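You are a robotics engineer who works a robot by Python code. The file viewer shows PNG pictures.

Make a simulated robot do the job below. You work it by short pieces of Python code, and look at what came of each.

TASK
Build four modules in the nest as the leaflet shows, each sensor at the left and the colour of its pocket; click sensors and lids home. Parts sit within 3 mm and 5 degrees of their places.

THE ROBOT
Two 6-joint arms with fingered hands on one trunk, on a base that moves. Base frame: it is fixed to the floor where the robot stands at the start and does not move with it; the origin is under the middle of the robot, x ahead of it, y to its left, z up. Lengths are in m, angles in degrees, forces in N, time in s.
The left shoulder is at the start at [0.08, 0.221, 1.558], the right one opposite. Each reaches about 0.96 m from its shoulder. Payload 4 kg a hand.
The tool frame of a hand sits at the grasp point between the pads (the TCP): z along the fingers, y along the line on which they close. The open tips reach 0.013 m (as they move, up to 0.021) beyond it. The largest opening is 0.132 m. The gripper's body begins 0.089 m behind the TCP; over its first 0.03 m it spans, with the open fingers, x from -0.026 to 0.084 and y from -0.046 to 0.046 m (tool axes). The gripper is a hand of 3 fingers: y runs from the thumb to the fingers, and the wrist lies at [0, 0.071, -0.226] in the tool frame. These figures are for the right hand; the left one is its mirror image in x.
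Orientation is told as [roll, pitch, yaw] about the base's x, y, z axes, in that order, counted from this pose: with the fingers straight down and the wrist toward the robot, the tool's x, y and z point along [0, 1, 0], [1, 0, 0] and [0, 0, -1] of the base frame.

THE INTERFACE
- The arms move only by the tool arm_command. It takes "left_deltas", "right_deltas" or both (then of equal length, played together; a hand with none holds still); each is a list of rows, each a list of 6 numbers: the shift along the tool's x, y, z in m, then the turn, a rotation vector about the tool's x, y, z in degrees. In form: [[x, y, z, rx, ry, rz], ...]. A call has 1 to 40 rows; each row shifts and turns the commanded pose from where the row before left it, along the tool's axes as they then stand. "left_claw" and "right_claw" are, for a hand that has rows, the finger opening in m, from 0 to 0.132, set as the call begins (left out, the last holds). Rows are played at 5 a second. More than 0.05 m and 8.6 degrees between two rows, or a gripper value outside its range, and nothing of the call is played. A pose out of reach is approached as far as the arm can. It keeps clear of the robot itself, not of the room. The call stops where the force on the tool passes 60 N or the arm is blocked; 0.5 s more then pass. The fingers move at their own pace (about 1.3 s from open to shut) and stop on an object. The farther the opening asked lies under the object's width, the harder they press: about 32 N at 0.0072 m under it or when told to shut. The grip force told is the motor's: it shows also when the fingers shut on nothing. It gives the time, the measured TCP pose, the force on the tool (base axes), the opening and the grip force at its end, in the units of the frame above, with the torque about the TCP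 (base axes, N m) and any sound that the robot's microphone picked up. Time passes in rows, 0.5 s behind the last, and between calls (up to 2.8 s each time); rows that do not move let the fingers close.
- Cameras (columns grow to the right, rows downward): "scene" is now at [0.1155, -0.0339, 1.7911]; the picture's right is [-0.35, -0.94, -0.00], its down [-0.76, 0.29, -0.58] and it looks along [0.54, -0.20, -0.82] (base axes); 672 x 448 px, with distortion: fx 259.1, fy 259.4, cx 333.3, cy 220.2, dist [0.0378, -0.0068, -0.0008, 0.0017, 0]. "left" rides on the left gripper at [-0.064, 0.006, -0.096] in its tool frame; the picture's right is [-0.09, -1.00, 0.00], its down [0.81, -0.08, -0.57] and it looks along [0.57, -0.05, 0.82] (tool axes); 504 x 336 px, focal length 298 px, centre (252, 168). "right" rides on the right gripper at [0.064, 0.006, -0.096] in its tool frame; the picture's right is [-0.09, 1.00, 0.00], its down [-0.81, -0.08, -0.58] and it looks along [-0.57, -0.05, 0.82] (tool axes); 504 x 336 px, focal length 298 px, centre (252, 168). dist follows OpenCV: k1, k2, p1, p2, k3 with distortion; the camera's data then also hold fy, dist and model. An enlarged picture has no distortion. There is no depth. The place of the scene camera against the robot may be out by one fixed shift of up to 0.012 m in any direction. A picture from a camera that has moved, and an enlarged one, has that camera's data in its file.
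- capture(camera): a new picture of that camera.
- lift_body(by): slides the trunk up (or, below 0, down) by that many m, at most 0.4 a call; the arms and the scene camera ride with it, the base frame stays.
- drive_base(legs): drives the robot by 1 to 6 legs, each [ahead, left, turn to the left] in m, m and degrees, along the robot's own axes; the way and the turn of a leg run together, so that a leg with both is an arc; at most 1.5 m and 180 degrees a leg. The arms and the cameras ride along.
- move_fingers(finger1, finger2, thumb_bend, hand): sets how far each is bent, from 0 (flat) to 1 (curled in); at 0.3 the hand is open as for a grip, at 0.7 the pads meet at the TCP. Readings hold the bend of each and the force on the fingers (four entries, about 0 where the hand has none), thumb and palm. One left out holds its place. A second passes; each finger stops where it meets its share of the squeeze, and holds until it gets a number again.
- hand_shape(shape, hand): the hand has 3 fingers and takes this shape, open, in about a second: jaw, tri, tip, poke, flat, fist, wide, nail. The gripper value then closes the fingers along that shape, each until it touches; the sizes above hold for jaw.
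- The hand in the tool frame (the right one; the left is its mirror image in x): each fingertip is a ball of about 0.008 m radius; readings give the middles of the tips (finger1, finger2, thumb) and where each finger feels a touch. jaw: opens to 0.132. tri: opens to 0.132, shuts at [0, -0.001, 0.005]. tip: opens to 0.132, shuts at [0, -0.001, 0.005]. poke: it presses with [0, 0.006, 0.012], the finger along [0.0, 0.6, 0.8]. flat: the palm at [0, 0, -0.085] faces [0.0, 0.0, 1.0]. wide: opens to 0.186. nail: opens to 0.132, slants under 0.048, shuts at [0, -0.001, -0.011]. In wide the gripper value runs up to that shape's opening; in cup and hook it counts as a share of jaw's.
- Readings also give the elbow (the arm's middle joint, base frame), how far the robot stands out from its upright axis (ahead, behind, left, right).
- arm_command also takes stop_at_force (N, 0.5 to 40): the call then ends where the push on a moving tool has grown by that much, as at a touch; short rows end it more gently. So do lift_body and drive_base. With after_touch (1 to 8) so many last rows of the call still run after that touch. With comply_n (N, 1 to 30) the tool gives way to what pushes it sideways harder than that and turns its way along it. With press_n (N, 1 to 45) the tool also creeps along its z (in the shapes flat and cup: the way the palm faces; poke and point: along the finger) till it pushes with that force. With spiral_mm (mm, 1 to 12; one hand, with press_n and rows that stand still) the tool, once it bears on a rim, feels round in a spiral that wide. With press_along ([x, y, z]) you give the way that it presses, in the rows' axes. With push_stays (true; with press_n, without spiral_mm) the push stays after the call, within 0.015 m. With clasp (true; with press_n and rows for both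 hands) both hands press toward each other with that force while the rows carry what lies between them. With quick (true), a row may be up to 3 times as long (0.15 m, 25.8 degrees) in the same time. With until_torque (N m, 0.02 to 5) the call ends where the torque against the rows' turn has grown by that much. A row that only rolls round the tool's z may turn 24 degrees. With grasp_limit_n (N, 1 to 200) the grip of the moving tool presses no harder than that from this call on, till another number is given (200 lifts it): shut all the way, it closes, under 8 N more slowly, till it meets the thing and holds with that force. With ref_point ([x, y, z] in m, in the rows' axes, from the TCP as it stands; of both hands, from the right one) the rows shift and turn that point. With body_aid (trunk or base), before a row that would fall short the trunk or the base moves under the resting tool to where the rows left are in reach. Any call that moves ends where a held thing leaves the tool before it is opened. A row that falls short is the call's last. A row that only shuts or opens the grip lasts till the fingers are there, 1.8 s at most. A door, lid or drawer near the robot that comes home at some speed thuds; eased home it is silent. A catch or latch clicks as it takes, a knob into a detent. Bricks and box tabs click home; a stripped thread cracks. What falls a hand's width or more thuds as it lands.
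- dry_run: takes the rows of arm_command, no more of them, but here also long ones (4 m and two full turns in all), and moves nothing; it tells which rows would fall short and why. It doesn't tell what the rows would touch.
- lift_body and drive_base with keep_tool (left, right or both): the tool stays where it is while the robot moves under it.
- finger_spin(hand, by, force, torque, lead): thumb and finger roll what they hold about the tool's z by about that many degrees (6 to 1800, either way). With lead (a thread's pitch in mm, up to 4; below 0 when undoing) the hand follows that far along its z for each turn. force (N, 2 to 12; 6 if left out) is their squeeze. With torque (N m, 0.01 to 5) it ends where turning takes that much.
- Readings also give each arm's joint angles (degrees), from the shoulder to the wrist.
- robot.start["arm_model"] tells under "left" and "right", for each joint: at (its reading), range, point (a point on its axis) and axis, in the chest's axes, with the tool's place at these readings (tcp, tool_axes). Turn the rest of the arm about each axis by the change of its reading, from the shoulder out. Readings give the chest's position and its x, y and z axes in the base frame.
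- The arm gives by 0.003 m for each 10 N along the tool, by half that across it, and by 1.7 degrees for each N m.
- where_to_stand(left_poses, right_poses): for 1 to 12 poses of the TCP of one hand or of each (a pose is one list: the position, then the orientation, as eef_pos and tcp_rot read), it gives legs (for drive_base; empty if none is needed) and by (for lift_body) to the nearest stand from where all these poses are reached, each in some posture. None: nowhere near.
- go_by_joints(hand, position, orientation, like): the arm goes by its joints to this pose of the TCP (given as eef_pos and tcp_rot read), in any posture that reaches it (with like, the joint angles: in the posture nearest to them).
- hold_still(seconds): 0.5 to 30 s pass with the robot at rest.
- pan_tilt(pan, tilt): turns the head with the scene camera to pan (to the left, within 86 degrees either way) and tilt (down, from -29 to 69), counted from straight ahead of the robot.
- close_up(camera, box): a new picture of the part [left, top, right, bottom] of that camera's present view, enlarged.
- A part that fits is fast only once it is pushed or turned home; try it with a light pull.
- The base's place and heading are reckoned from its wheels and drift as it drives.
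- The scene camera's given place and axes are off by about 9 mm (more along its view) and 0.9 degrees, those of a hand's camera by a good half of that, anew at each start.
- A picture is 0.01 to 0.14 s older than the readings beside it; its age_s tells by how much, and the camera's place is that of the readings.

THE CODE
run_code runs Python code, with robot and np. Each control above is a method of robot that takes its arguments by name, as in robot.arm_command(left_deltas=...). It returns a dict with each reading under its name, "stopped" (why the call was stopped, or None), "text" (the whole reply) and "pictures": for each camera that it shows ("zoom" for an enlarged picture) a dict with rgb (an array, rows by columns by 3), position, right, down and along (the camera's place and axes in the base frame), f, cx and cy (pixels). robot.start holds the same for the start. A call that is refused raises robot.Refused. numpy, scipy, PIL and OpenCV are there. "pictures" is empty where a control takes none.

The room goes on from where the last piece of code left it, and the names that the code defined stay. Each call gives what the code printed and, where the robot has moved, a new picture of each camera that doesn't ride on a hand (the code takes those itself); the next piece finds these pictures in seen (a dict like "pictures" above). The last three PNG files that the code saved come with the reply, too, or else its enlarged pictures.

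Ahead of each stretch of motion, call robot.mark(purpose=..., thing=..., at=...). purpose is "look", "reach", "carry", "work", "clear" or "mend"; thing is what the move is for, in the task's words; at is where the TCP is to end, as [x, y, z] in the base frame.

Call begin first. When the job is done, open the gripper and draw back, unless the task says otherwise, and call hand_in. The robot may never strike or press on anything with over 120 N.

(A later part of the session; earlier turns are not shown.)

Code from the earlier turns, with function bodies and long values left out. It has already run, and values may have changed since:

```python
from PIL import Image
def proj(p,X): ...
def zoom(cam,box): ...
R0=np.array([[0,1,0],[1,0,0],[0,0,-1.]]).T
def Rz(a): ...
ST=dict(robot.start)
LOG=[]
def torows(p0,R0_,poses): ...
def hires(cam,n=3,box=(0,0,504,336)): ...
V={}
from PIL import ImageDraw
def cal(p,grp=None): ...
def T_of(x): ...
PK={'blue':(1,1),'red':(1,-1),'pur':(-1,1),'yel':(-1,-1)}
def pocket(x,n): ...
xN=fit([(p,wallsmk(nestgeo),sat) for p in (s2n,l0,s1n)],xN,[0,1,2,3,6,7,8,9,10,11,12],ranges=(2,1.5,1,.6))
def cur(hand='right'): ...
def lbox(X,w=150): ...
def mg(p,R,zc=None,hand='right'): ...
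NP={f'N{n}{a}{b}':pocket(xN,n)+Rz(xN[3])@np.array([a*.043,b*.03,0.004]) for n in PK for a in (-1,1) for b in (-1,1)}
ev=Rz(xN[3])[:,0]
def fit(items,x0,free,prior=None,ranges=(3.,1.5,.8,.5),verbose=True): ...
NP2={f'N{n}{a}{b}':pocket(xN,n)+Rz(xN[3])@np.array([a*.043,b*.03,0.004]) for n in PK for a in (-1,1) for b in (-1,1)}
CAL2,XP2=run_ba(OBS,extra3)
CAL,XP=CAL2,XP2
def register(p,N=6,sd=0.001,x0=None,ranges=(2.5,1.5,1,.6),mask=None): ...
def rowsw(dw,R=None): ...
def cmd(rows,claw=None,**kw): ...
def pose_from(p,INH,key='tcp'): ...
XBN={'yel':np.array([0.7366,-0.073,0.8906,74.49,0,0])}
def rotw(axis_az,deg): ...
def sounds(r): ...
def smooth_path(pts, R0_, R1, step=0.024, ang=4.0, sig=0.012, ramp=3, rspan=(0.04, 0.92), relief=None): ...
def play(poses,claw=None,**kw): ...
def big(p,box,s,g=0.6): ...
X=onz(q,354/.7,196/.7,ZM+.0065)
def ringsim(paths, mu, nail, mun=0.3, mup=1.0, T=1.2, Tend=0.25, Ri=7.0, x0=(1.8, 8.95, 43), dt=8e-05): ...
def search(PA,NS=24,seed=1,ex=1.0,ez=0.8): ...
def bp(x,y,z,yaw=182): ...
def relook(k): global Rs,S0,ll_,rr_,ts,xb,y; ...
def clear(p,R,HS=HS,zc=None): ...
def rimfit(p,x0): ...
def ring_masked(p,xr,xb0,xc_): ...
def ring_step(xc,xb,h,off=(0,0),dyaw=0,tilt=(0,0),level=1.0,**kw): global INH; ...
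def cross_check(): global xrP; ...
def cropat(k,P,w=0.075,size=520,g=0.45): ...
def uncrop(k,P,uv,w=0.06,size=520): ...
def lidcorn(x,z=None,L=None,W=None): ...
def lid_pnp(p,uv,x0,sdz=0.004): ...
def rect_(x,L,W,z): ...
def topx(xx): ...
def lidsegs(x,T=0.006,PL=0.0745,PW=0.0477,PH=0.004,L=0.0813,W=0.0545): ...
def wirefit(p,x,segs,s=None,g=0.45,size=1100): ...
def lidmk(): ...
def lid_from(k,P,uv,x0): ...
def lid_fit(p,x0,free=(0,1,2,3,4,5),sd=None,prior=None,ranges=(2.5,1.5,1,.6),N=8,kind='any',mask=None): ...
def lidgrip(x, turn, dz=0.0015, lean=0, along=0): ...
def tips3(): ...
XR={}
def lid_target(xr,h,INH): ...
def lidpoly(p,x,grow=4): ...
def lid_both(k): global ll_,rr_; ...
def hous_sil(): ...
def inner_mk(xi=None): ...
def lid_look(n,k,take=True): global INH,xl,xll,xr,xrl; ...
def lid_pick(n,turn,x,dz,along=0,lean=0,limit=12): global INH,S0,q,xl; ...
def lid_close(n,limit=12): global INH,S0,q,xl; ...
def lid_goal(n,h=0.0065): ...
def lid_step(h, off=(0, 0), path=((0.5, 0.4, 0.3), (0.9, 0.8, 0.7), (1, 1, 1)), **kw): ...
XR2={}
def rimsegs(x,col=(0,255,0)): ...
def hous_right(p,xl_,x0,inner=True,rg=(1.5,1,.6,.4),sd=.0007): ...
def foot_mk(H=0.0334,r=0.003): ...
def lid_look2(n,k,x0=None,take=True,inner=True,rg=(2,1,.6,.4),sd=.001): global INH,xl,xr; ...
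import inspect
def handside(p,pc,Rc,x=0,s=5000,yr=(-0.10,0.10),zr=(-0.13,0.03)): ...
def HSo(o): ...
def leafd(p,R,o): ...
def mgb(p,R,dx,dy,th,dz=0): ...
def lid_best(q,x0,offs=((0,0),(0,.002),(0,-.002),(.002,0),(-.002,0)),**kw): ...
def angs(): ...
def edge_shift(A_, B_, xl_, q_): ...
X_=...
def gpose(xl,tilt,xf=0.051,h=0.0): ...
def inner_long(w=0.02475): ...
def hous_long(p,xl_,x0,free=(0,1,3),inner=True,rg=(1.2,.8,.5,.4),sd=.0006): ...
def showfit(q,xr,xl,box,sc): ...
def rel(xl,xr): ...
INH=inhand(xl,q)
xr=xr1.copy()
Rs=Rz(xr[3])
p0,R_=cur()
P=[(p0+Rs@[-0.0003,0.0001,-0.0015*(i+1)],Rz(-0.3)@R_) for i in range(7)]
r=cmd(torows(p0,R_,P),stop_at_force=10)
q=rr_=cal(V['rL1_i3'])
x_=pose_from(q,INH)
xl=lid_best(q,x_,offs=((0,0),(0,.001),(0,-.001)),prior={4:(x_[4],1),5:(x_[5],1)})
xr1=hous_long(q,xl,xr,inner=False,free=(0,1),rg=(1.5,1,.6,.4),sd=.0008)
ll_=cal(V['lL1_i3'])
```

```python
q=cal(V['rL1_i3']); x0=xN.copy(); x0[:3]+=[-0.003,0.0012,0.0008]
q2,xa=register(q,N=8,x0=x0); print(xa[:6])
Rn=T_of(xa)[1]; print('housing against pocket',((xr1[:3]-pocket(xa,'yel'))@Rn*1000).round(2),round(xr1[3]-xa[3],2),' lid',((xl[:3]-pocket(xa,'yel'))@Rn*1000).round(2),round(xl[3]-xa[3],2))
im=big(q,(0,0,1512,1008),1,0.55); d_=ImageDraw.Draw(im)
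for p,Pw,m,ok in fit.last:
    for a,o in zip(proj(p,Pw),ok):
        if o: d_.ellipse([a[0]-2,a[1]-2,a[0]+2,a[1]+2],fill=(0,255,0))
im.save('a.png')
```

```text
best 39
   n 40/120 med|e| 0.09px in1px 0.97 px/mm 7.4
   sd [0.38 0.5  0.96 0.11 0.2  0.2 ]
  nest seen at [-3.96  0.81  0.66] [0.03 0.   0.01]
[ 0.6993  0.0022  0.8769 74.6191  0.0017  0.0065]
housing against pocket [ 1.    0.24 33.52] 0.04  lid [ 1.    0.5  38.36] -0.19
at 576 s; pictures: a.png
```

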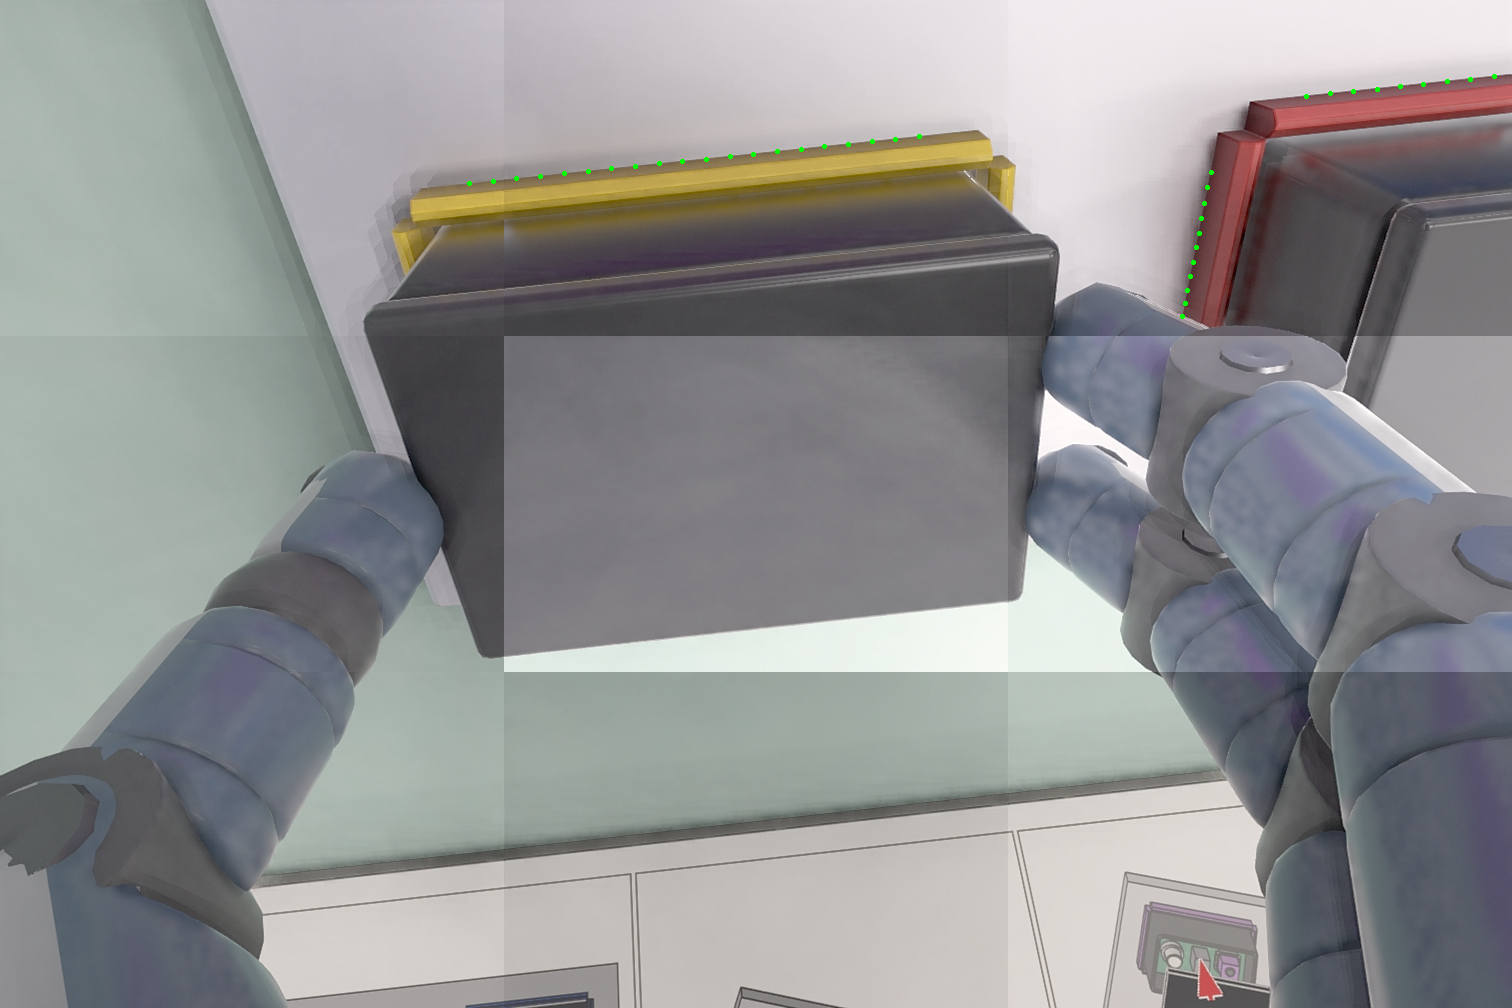

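```python
p0,R_=cur(); pE=np.array([0.64,-0.17,1.01]); RE=Rz(100)@rotw(0,0)@R0
robot.mark(purpose='clear',thing='lid of the yellow module',at=[float(a) for a in pE])
r=cmd(rowsw([[0,0,0.0015]])+rowsw([-0.002*ev,[0,0,0.003]-0.001*ev,[0,0,0.007],[0,0,0.010]]),0.101,grasp_limit_n=200); print(sounds(r),angs())
V['r_yel_done']=hires('right',3); big(cal(V['r_yel_done']),(0,0,1512,1008),0.8,0.6).save('a.png')
p0,R_=cur()
PATH=smooth_path([p0,p0+[0,0,0.025]-0.005*ev,pE+[0.03,0.04,-0.005],pE],R_,RE,step=0.022,ang=4,sig=0.015,rspan=(0.02,0.8))
print([mg(*P_) for P_ in PATH],leafd(pE,RE,0.132)); print(robot.dry_run(right_deltas=torows(p0,R_,PATH))['text'][:200])
```

```text
t 578.0 stopped None | pos [0.7347, -0.0652, 0.9398] rot [0.8, -3.6, 75.4] F [-0.7, 0.2, -1.1] open 0.1013 grip 0.0 q [-11.5, 30.9, 0.0, 54.1, -31.4, -103.8, -62.2]
  extra {"right joints allow a turn about the tool's z of": [240.0, -100.0]}
  tips [[0.0124, 0.0586, 0.0051], [-0.0119, 0.0586, 0.0043], [0.0, -0.0604, 0.0046]] ff [0.1, 0.0, 0.0, 0.1, 0.1, 0.0]
[] [None, None, None]
['11(j5,el53)', '10(j5,el57)', '9(j5,el63)', '8(j5,el70)', '9(j5,el75)', '9(j5,el80)', '10(j5,el85)', '12(j5,el90)', '13(j5,el94)', '13(j5,el97)', '13(j5,el98)', '13(j5,el99)'] leaflet 157(13) right wall 472(14) back wall 394(13) 13(j5,el99)
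every row is in reach
right fingertips at the last pose, as now bent (base frame): [[0.619, -0.115, 1.004], [0.643, -0.111, 1.004], [0.651, -0.23, 1.005]]
at 578 s; pictures: scene, a.png
```

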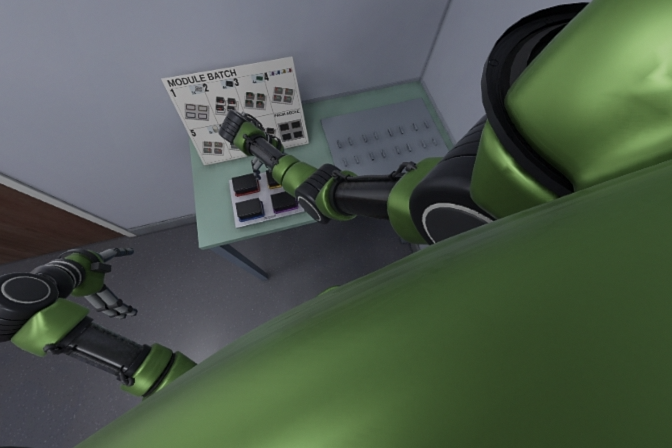

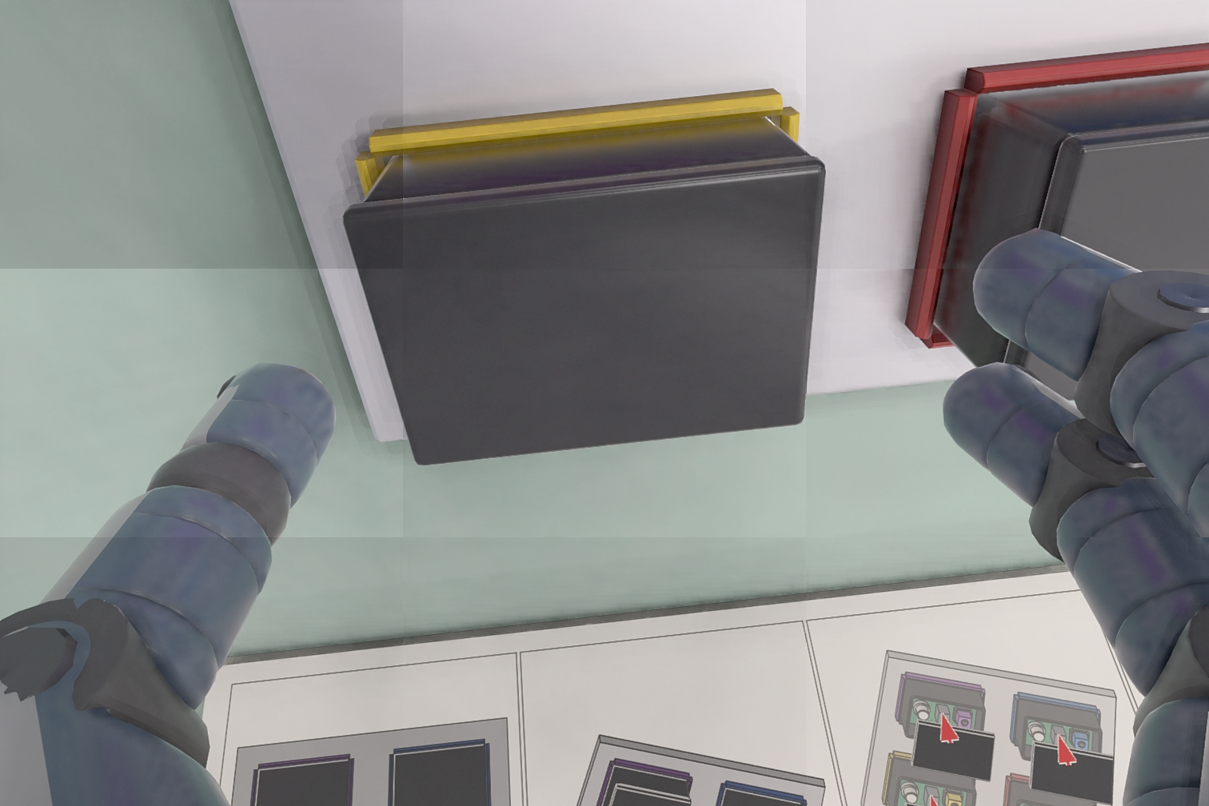

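```python
pE=np.array([0.615,-0.165,1.02]); RE=Rz(130)@R0; p0,R_=cur()
robot.mark(purpose='clear',thing='finished modules',at=[float(a) for a in pE])
PATH=smooth_path([p0,p0+[0,0,0.03]-0.005*ev,pE+[0.035,0.03,-0.005],pE],R_,RE,step=0.022,ang=5,sig=0.015,rspan=(0.03,0.9))
print([mg(*P_) for P_ in PATH]); r=play(PATH,0.132); print(sounds(r))
V['r_end']=hires('right',3); V['l_end']=hires('left',3)
big(cal(V['r_end']),(0,0,1512,1008),1,0.6).save('a.png')
z=zoom('scene',[205,150,325,230]); Image.fromarray(((z['rgb']/255.)**0.7*255).astype(np.uint8)).resize((1344,896),Image.LANCZOS).save('b.png')
z=zoom('left',[324,180,504,300]); Image.fromarray(((z['rgb']/255.)**0.6*255).astype(np.uint8)).resize((1008,672),Image.LANCZOS).save('c.png')
```

```text
['11(j5,el53)', '10(j5,el57)', '10(j5,el63)', '10(j5,el69)', '11(j5,el74)', '12(j5,el78)', '14(j5,el82)', '16(j5,el86)', '18(j5,el90)', '20(j5,el94)', '22(j5,el98)', '24(j5,el101)', '27(j5,el105)', '28(j5,el109)', '28(j5,el110)', '28(j5,el111)']
rows 16 ik ((np.float64(9.5), 5, 2), array([  -4.,   -1.,    0.,  111.,  -33.,  -87., -127.]))
t 581.5 stopped None | pos [0.6158, -0.1651, 1.0193] rot [0.1, 0.1, 130.1] F [0.9, -0.3, -0.7] open 0.1321 grip 0.0 q [-4.4, -1.2, 0.0, 111.1, -33.5, -86.9, -126.4]
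  extra {"right joints allow a turn about the tool's z of": [40.0, -40.0]}
  tips [[0.0123, 0.0742, 0.0041], [-0.0125, 0.0741, 0.0057], [-0.0005, -0.0759, 0.004]] ff [0.1, 0.0, 0.0, 0.0, 0.0, 0.0]
[]
at 581 s; pictures: scene, a.png, b.png, c.png
```

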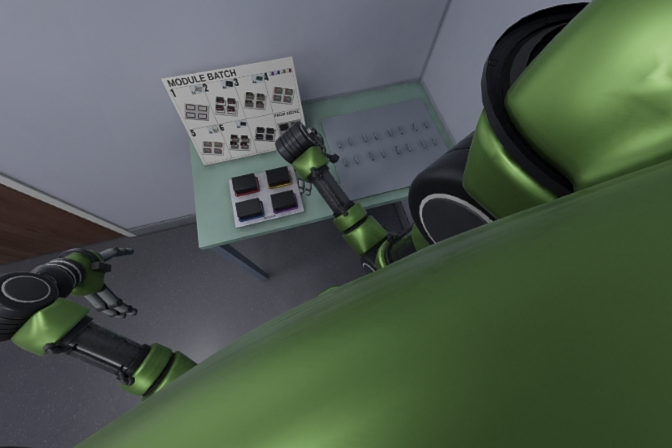

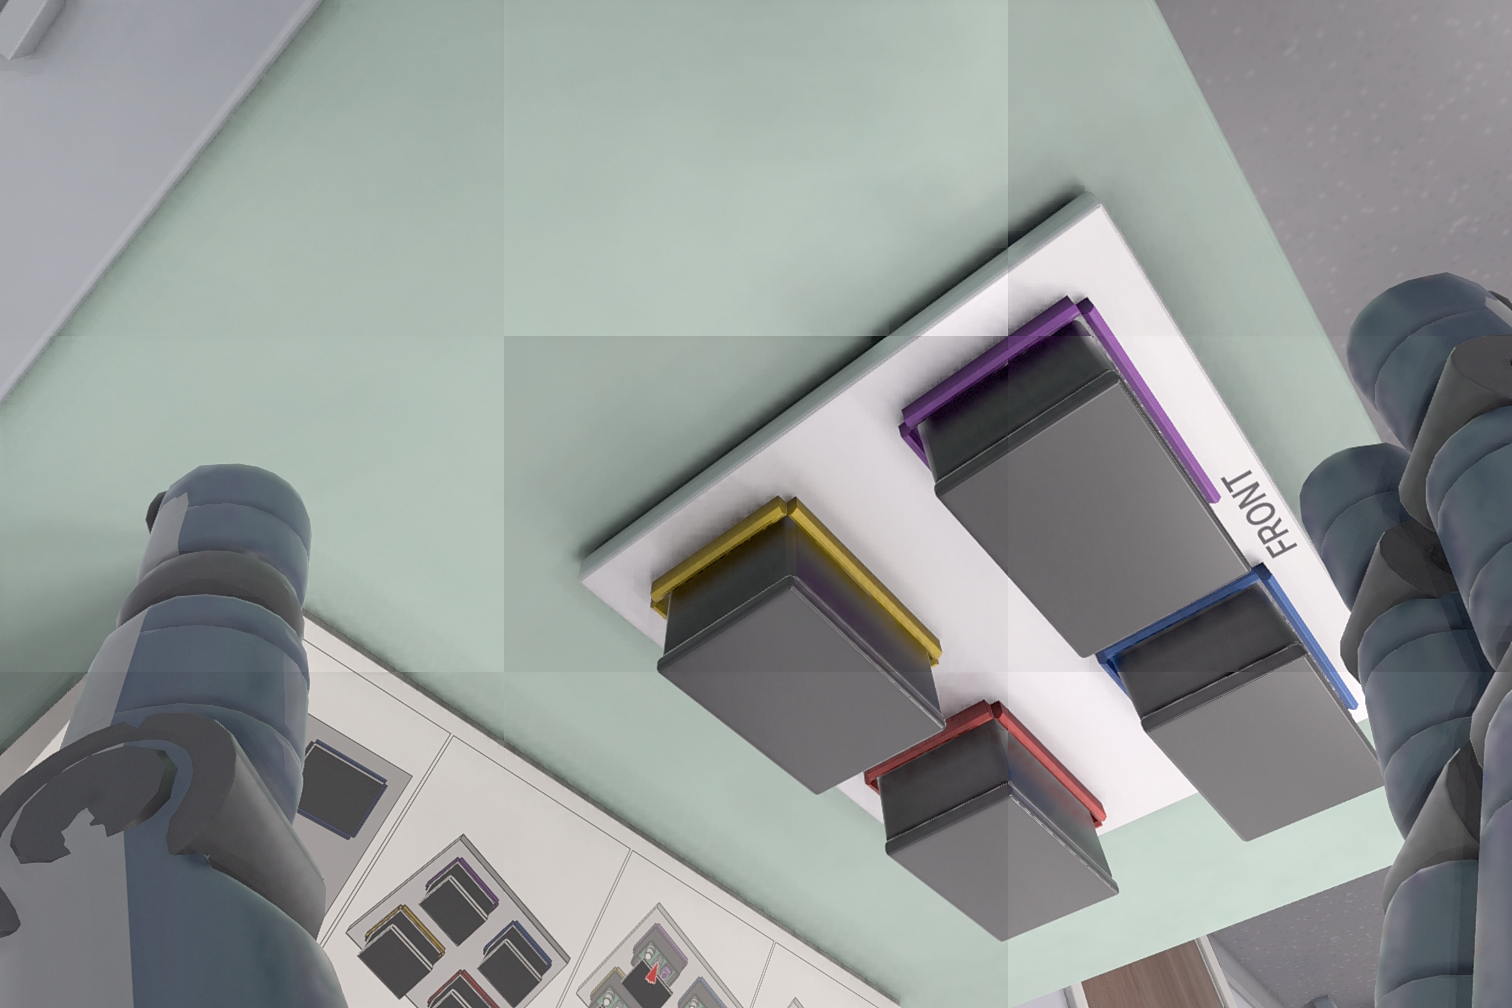

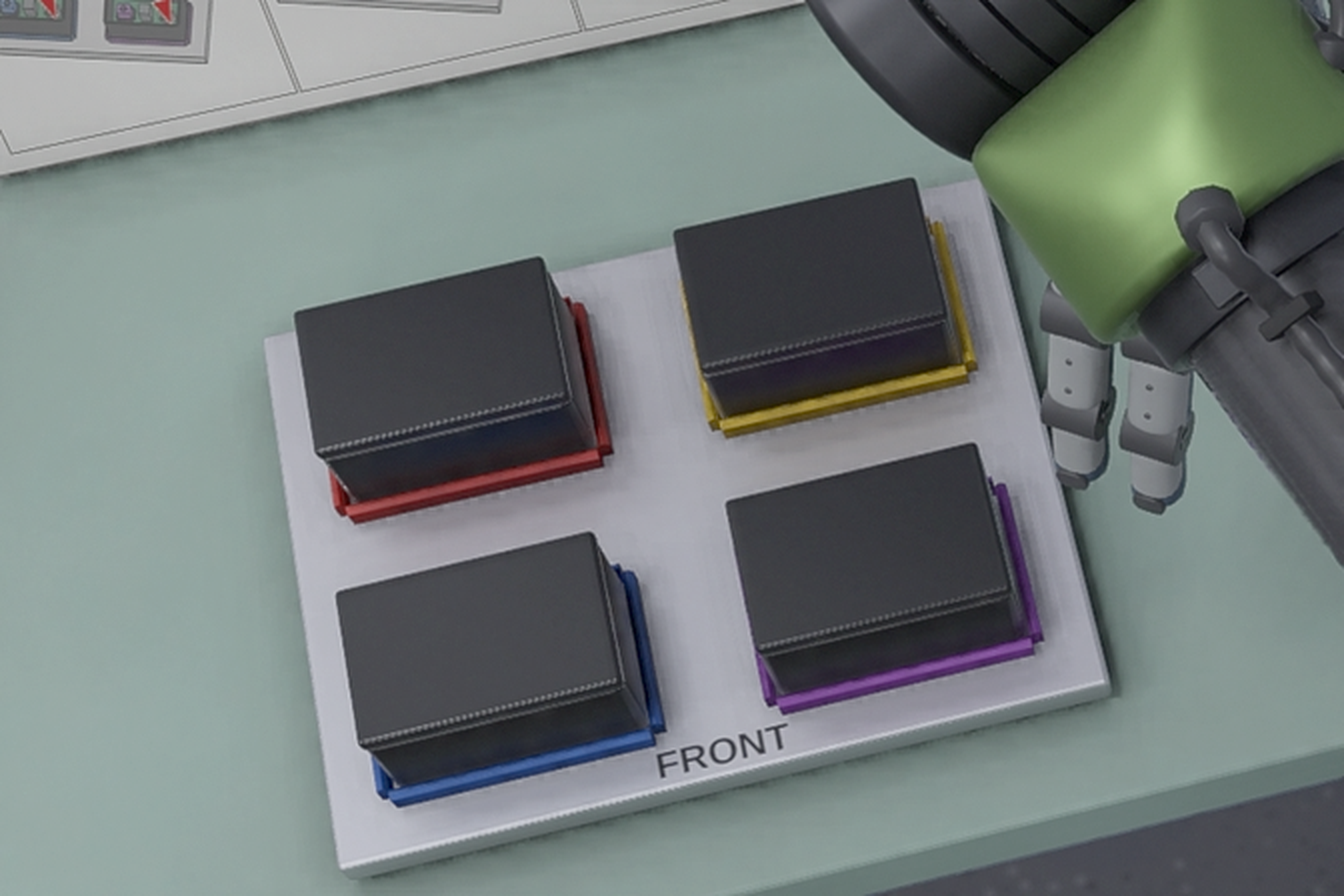

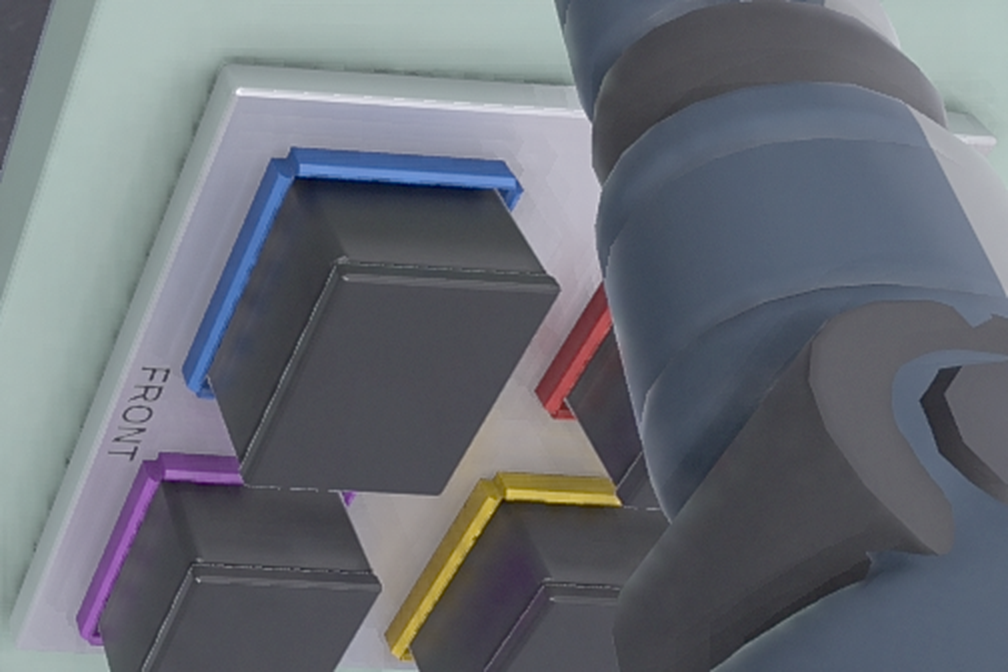

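```python
q=cal(V['r_end']); x0=xN.copy(); x0[:3]+=[-0.004,0.001,0.0007]
_,xa=register(q,N=10,x0=x0); Rn=T_of(xa)[1]
for n in PK:
    c=pocket(xa,n)+[0,0,0.0385]; x_=lid_best(q,np.r_[c,xa[3],0,0],offs=((0,0),(0,.001),(0,-.001),(.001,0),(-.001,0)),prior={4:(0,.5),5:(0,.5)})
    print(n,'lid against pocket (left, front, up) mm',((x_[:3]-pocket(xa,n))@Rn*1000).round(1),'yaw',round(x_[3]-xa[3],2),'tilt',x_[4:6].round(2))
z=zoom('scene',[155,55,320,165]); Image.fromarray(((z['rgb']/255.)**0.8*255).astype(np.uint8)).resize((1512,1008),Image.LANCZOS).save('a.png')
z=zoom('scene',[180,60,480,260]); Image.fromarray(((z['rgb']/255.)**0.8*255).astype(np.uint8)).resize((1344,896),Image.LANCZOS).save('b.png')
```

```text
best 189
   n 209/210 med|e| 0.13px in1px 0.88 px/mm 3.0
   sd [0.13 0.25 0.28 0.06 0.12 0.13]
  nest seen at [-2.93  2.58  0.98] [ 0.09 -0.   -0.08]
[147, 147, 133, 147, 147]
blue lid against pocket (left, front, up) mm [-1.2 -0.1 39.9] yaw 0.32 tilt [-0.   -0.33]
[143, 142, 142, 142, 142]
red lid against pocket (left, front, up) mm [-1.7  0.6 40.2] yaw 0.16 tilt [-0.09 -0.18]
[154, 154, 154, 154, 154]
pur lid against pocket (left, front, up) mm [-0.  -0.1 39.9] yaw 0.33 tilt [ 0.01 -0.48]
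[152, 152, 109, 153, 152]
yel lid against pocket (left, front, up) mm [-1.5  2.1 40.7] yaw -0.17 tilt [-0.01 -0.09]
at 581 s; pictures: a.png, b.png
```

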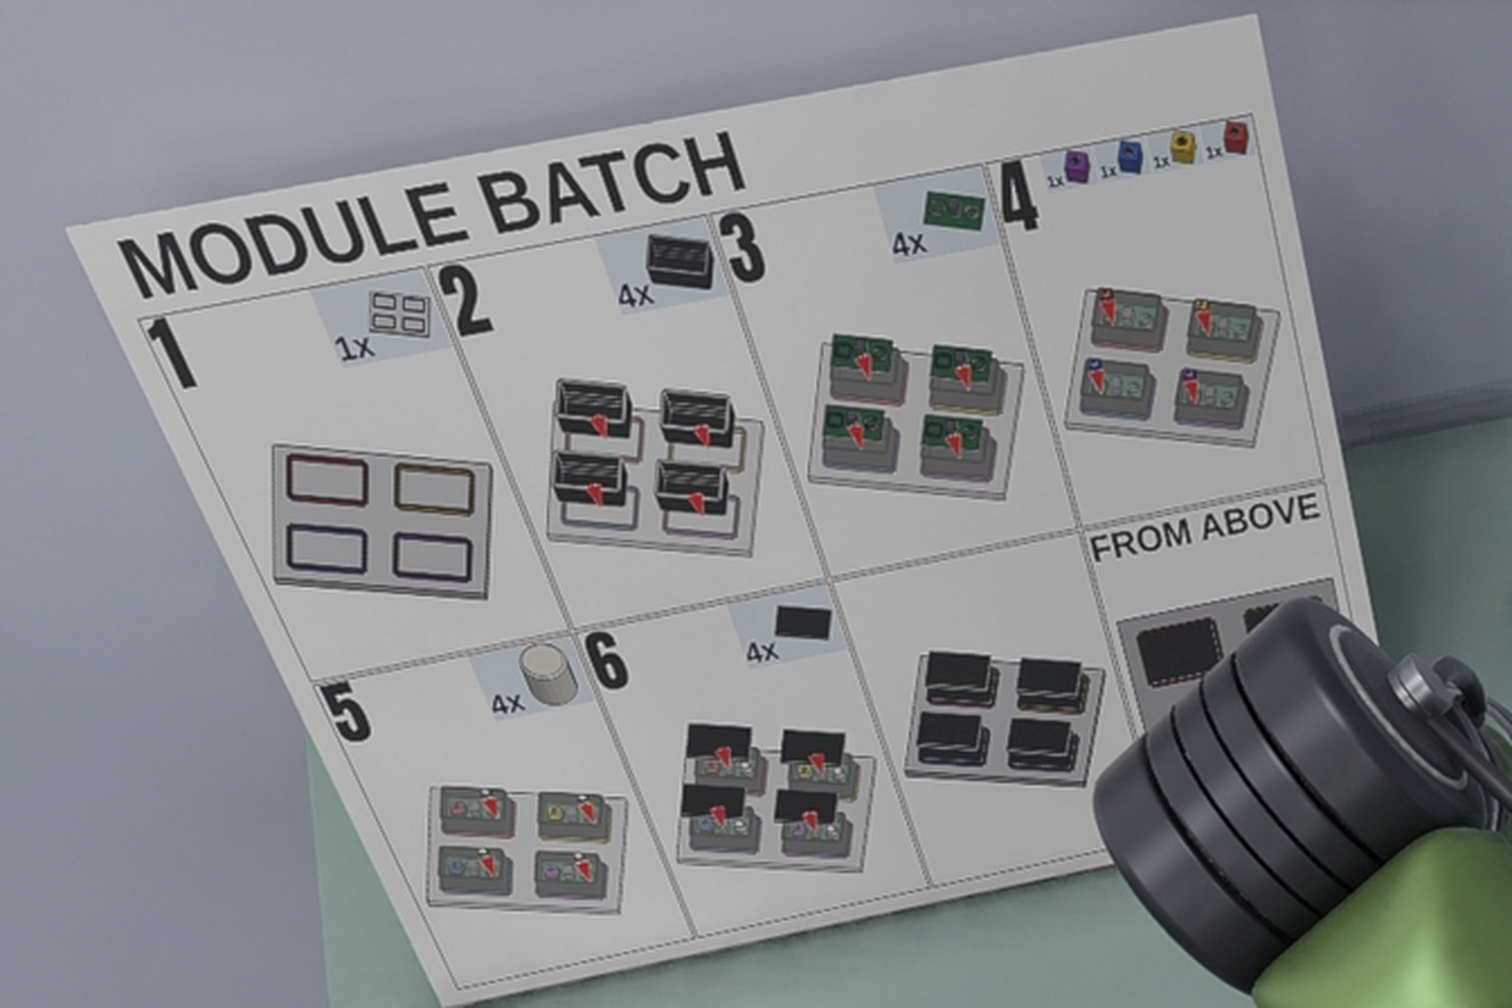

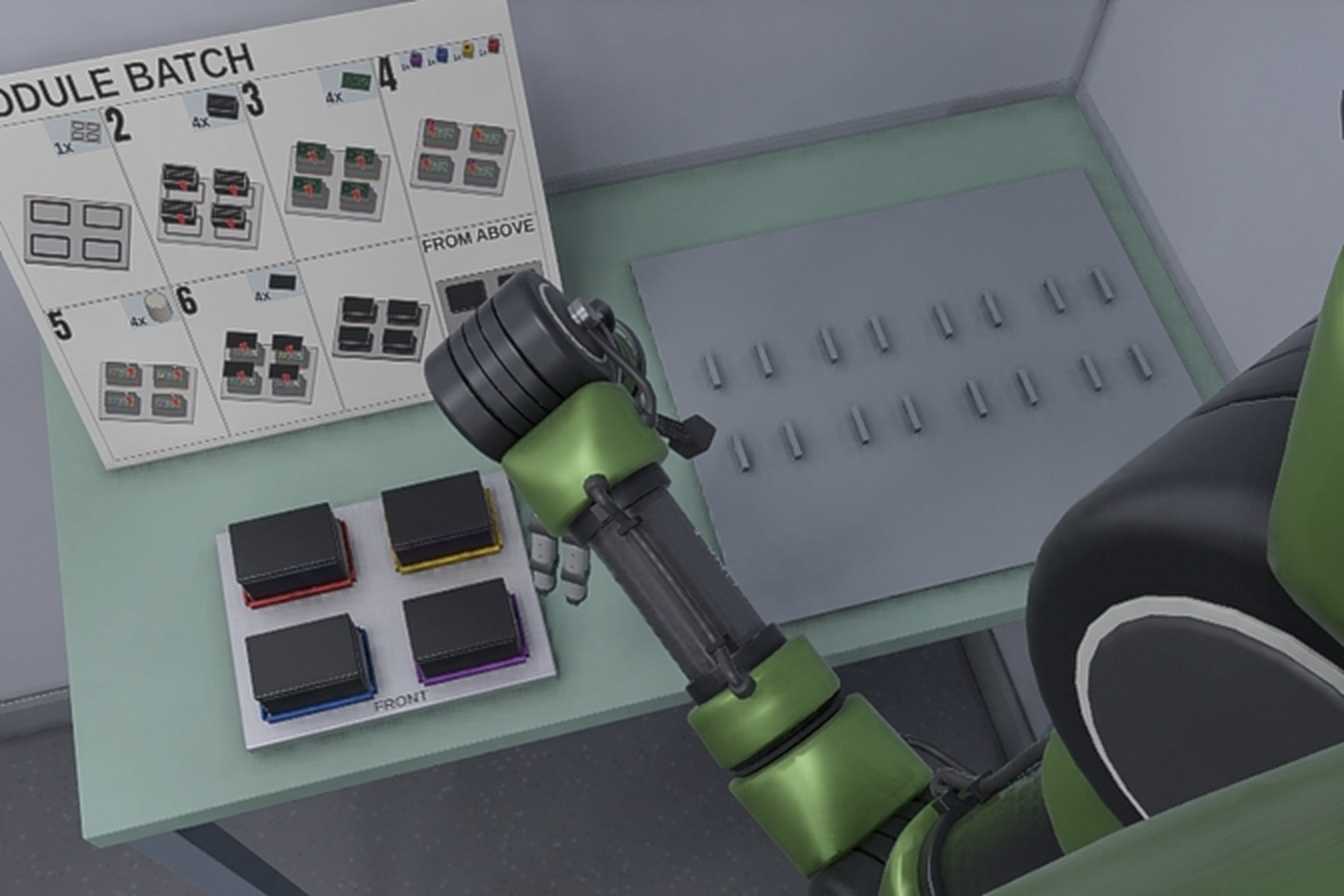

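```python
for n in PK:
    c=pocket(xa,n)+[0,0,0.0388]; x_=lid_best(q,np.r_[c,xa[3],0,0],offs=((0,0),(0,.001),(0,-.001),(.001,0),(-.001,0)),free=(0,1,3))
    print(n,'lid against pocket (left, front) mm',((x_[:3]-pocket(xa,n))@Rn*1000).round(1)[:2],'yaw',round(x_[3]-xa[3],2))
print(ST['right_opening'],ST['left_opening'],ST['right_eef_pos'],ST['left_eef_pos'])
print([(round(l['time_s'],1),l.get('heard')) for l in LOG if l.get('heard')])
print(max(np.linalg.norm(l['right_force']) for l in LOG if 'right_force' in l))
```

```text
[120, 120, 120, 119, 120]
blue lid against pocket (left, front) mm [-0.1 -0.3] yaw 0.16
[116, 115, 115, 115, 115]
red lid against pocket (left, front) mm [ 0.1 -0.4] yaw 0.32
[127, 127, 127, 148, 127]
pur lid against pocket (left, front) mm [ 1.2 -0.2] yaw 0.31
[121, 118, 92, 121, 122]
yel lid against pocket (left, front) mm [-0.3  1.1] yaw 0.07
0.1321 0.1319 [0.6158, -0.1651, 1.0193] [0.526, 0.3858, 1.1013]
[(226.4, 'snap'), (252.8, 'snap'), (280.0, 'snap'), (304.6, 'snap'), (465.2, 'snap'), (491.0, 'snap'), (511.8, 'snap'), (576.2, 'snap')]
9.642613753542138
at 581 s; pictures: none, as the robot has not moved
```

Request:
hand_in()

```text
Handed in.
```

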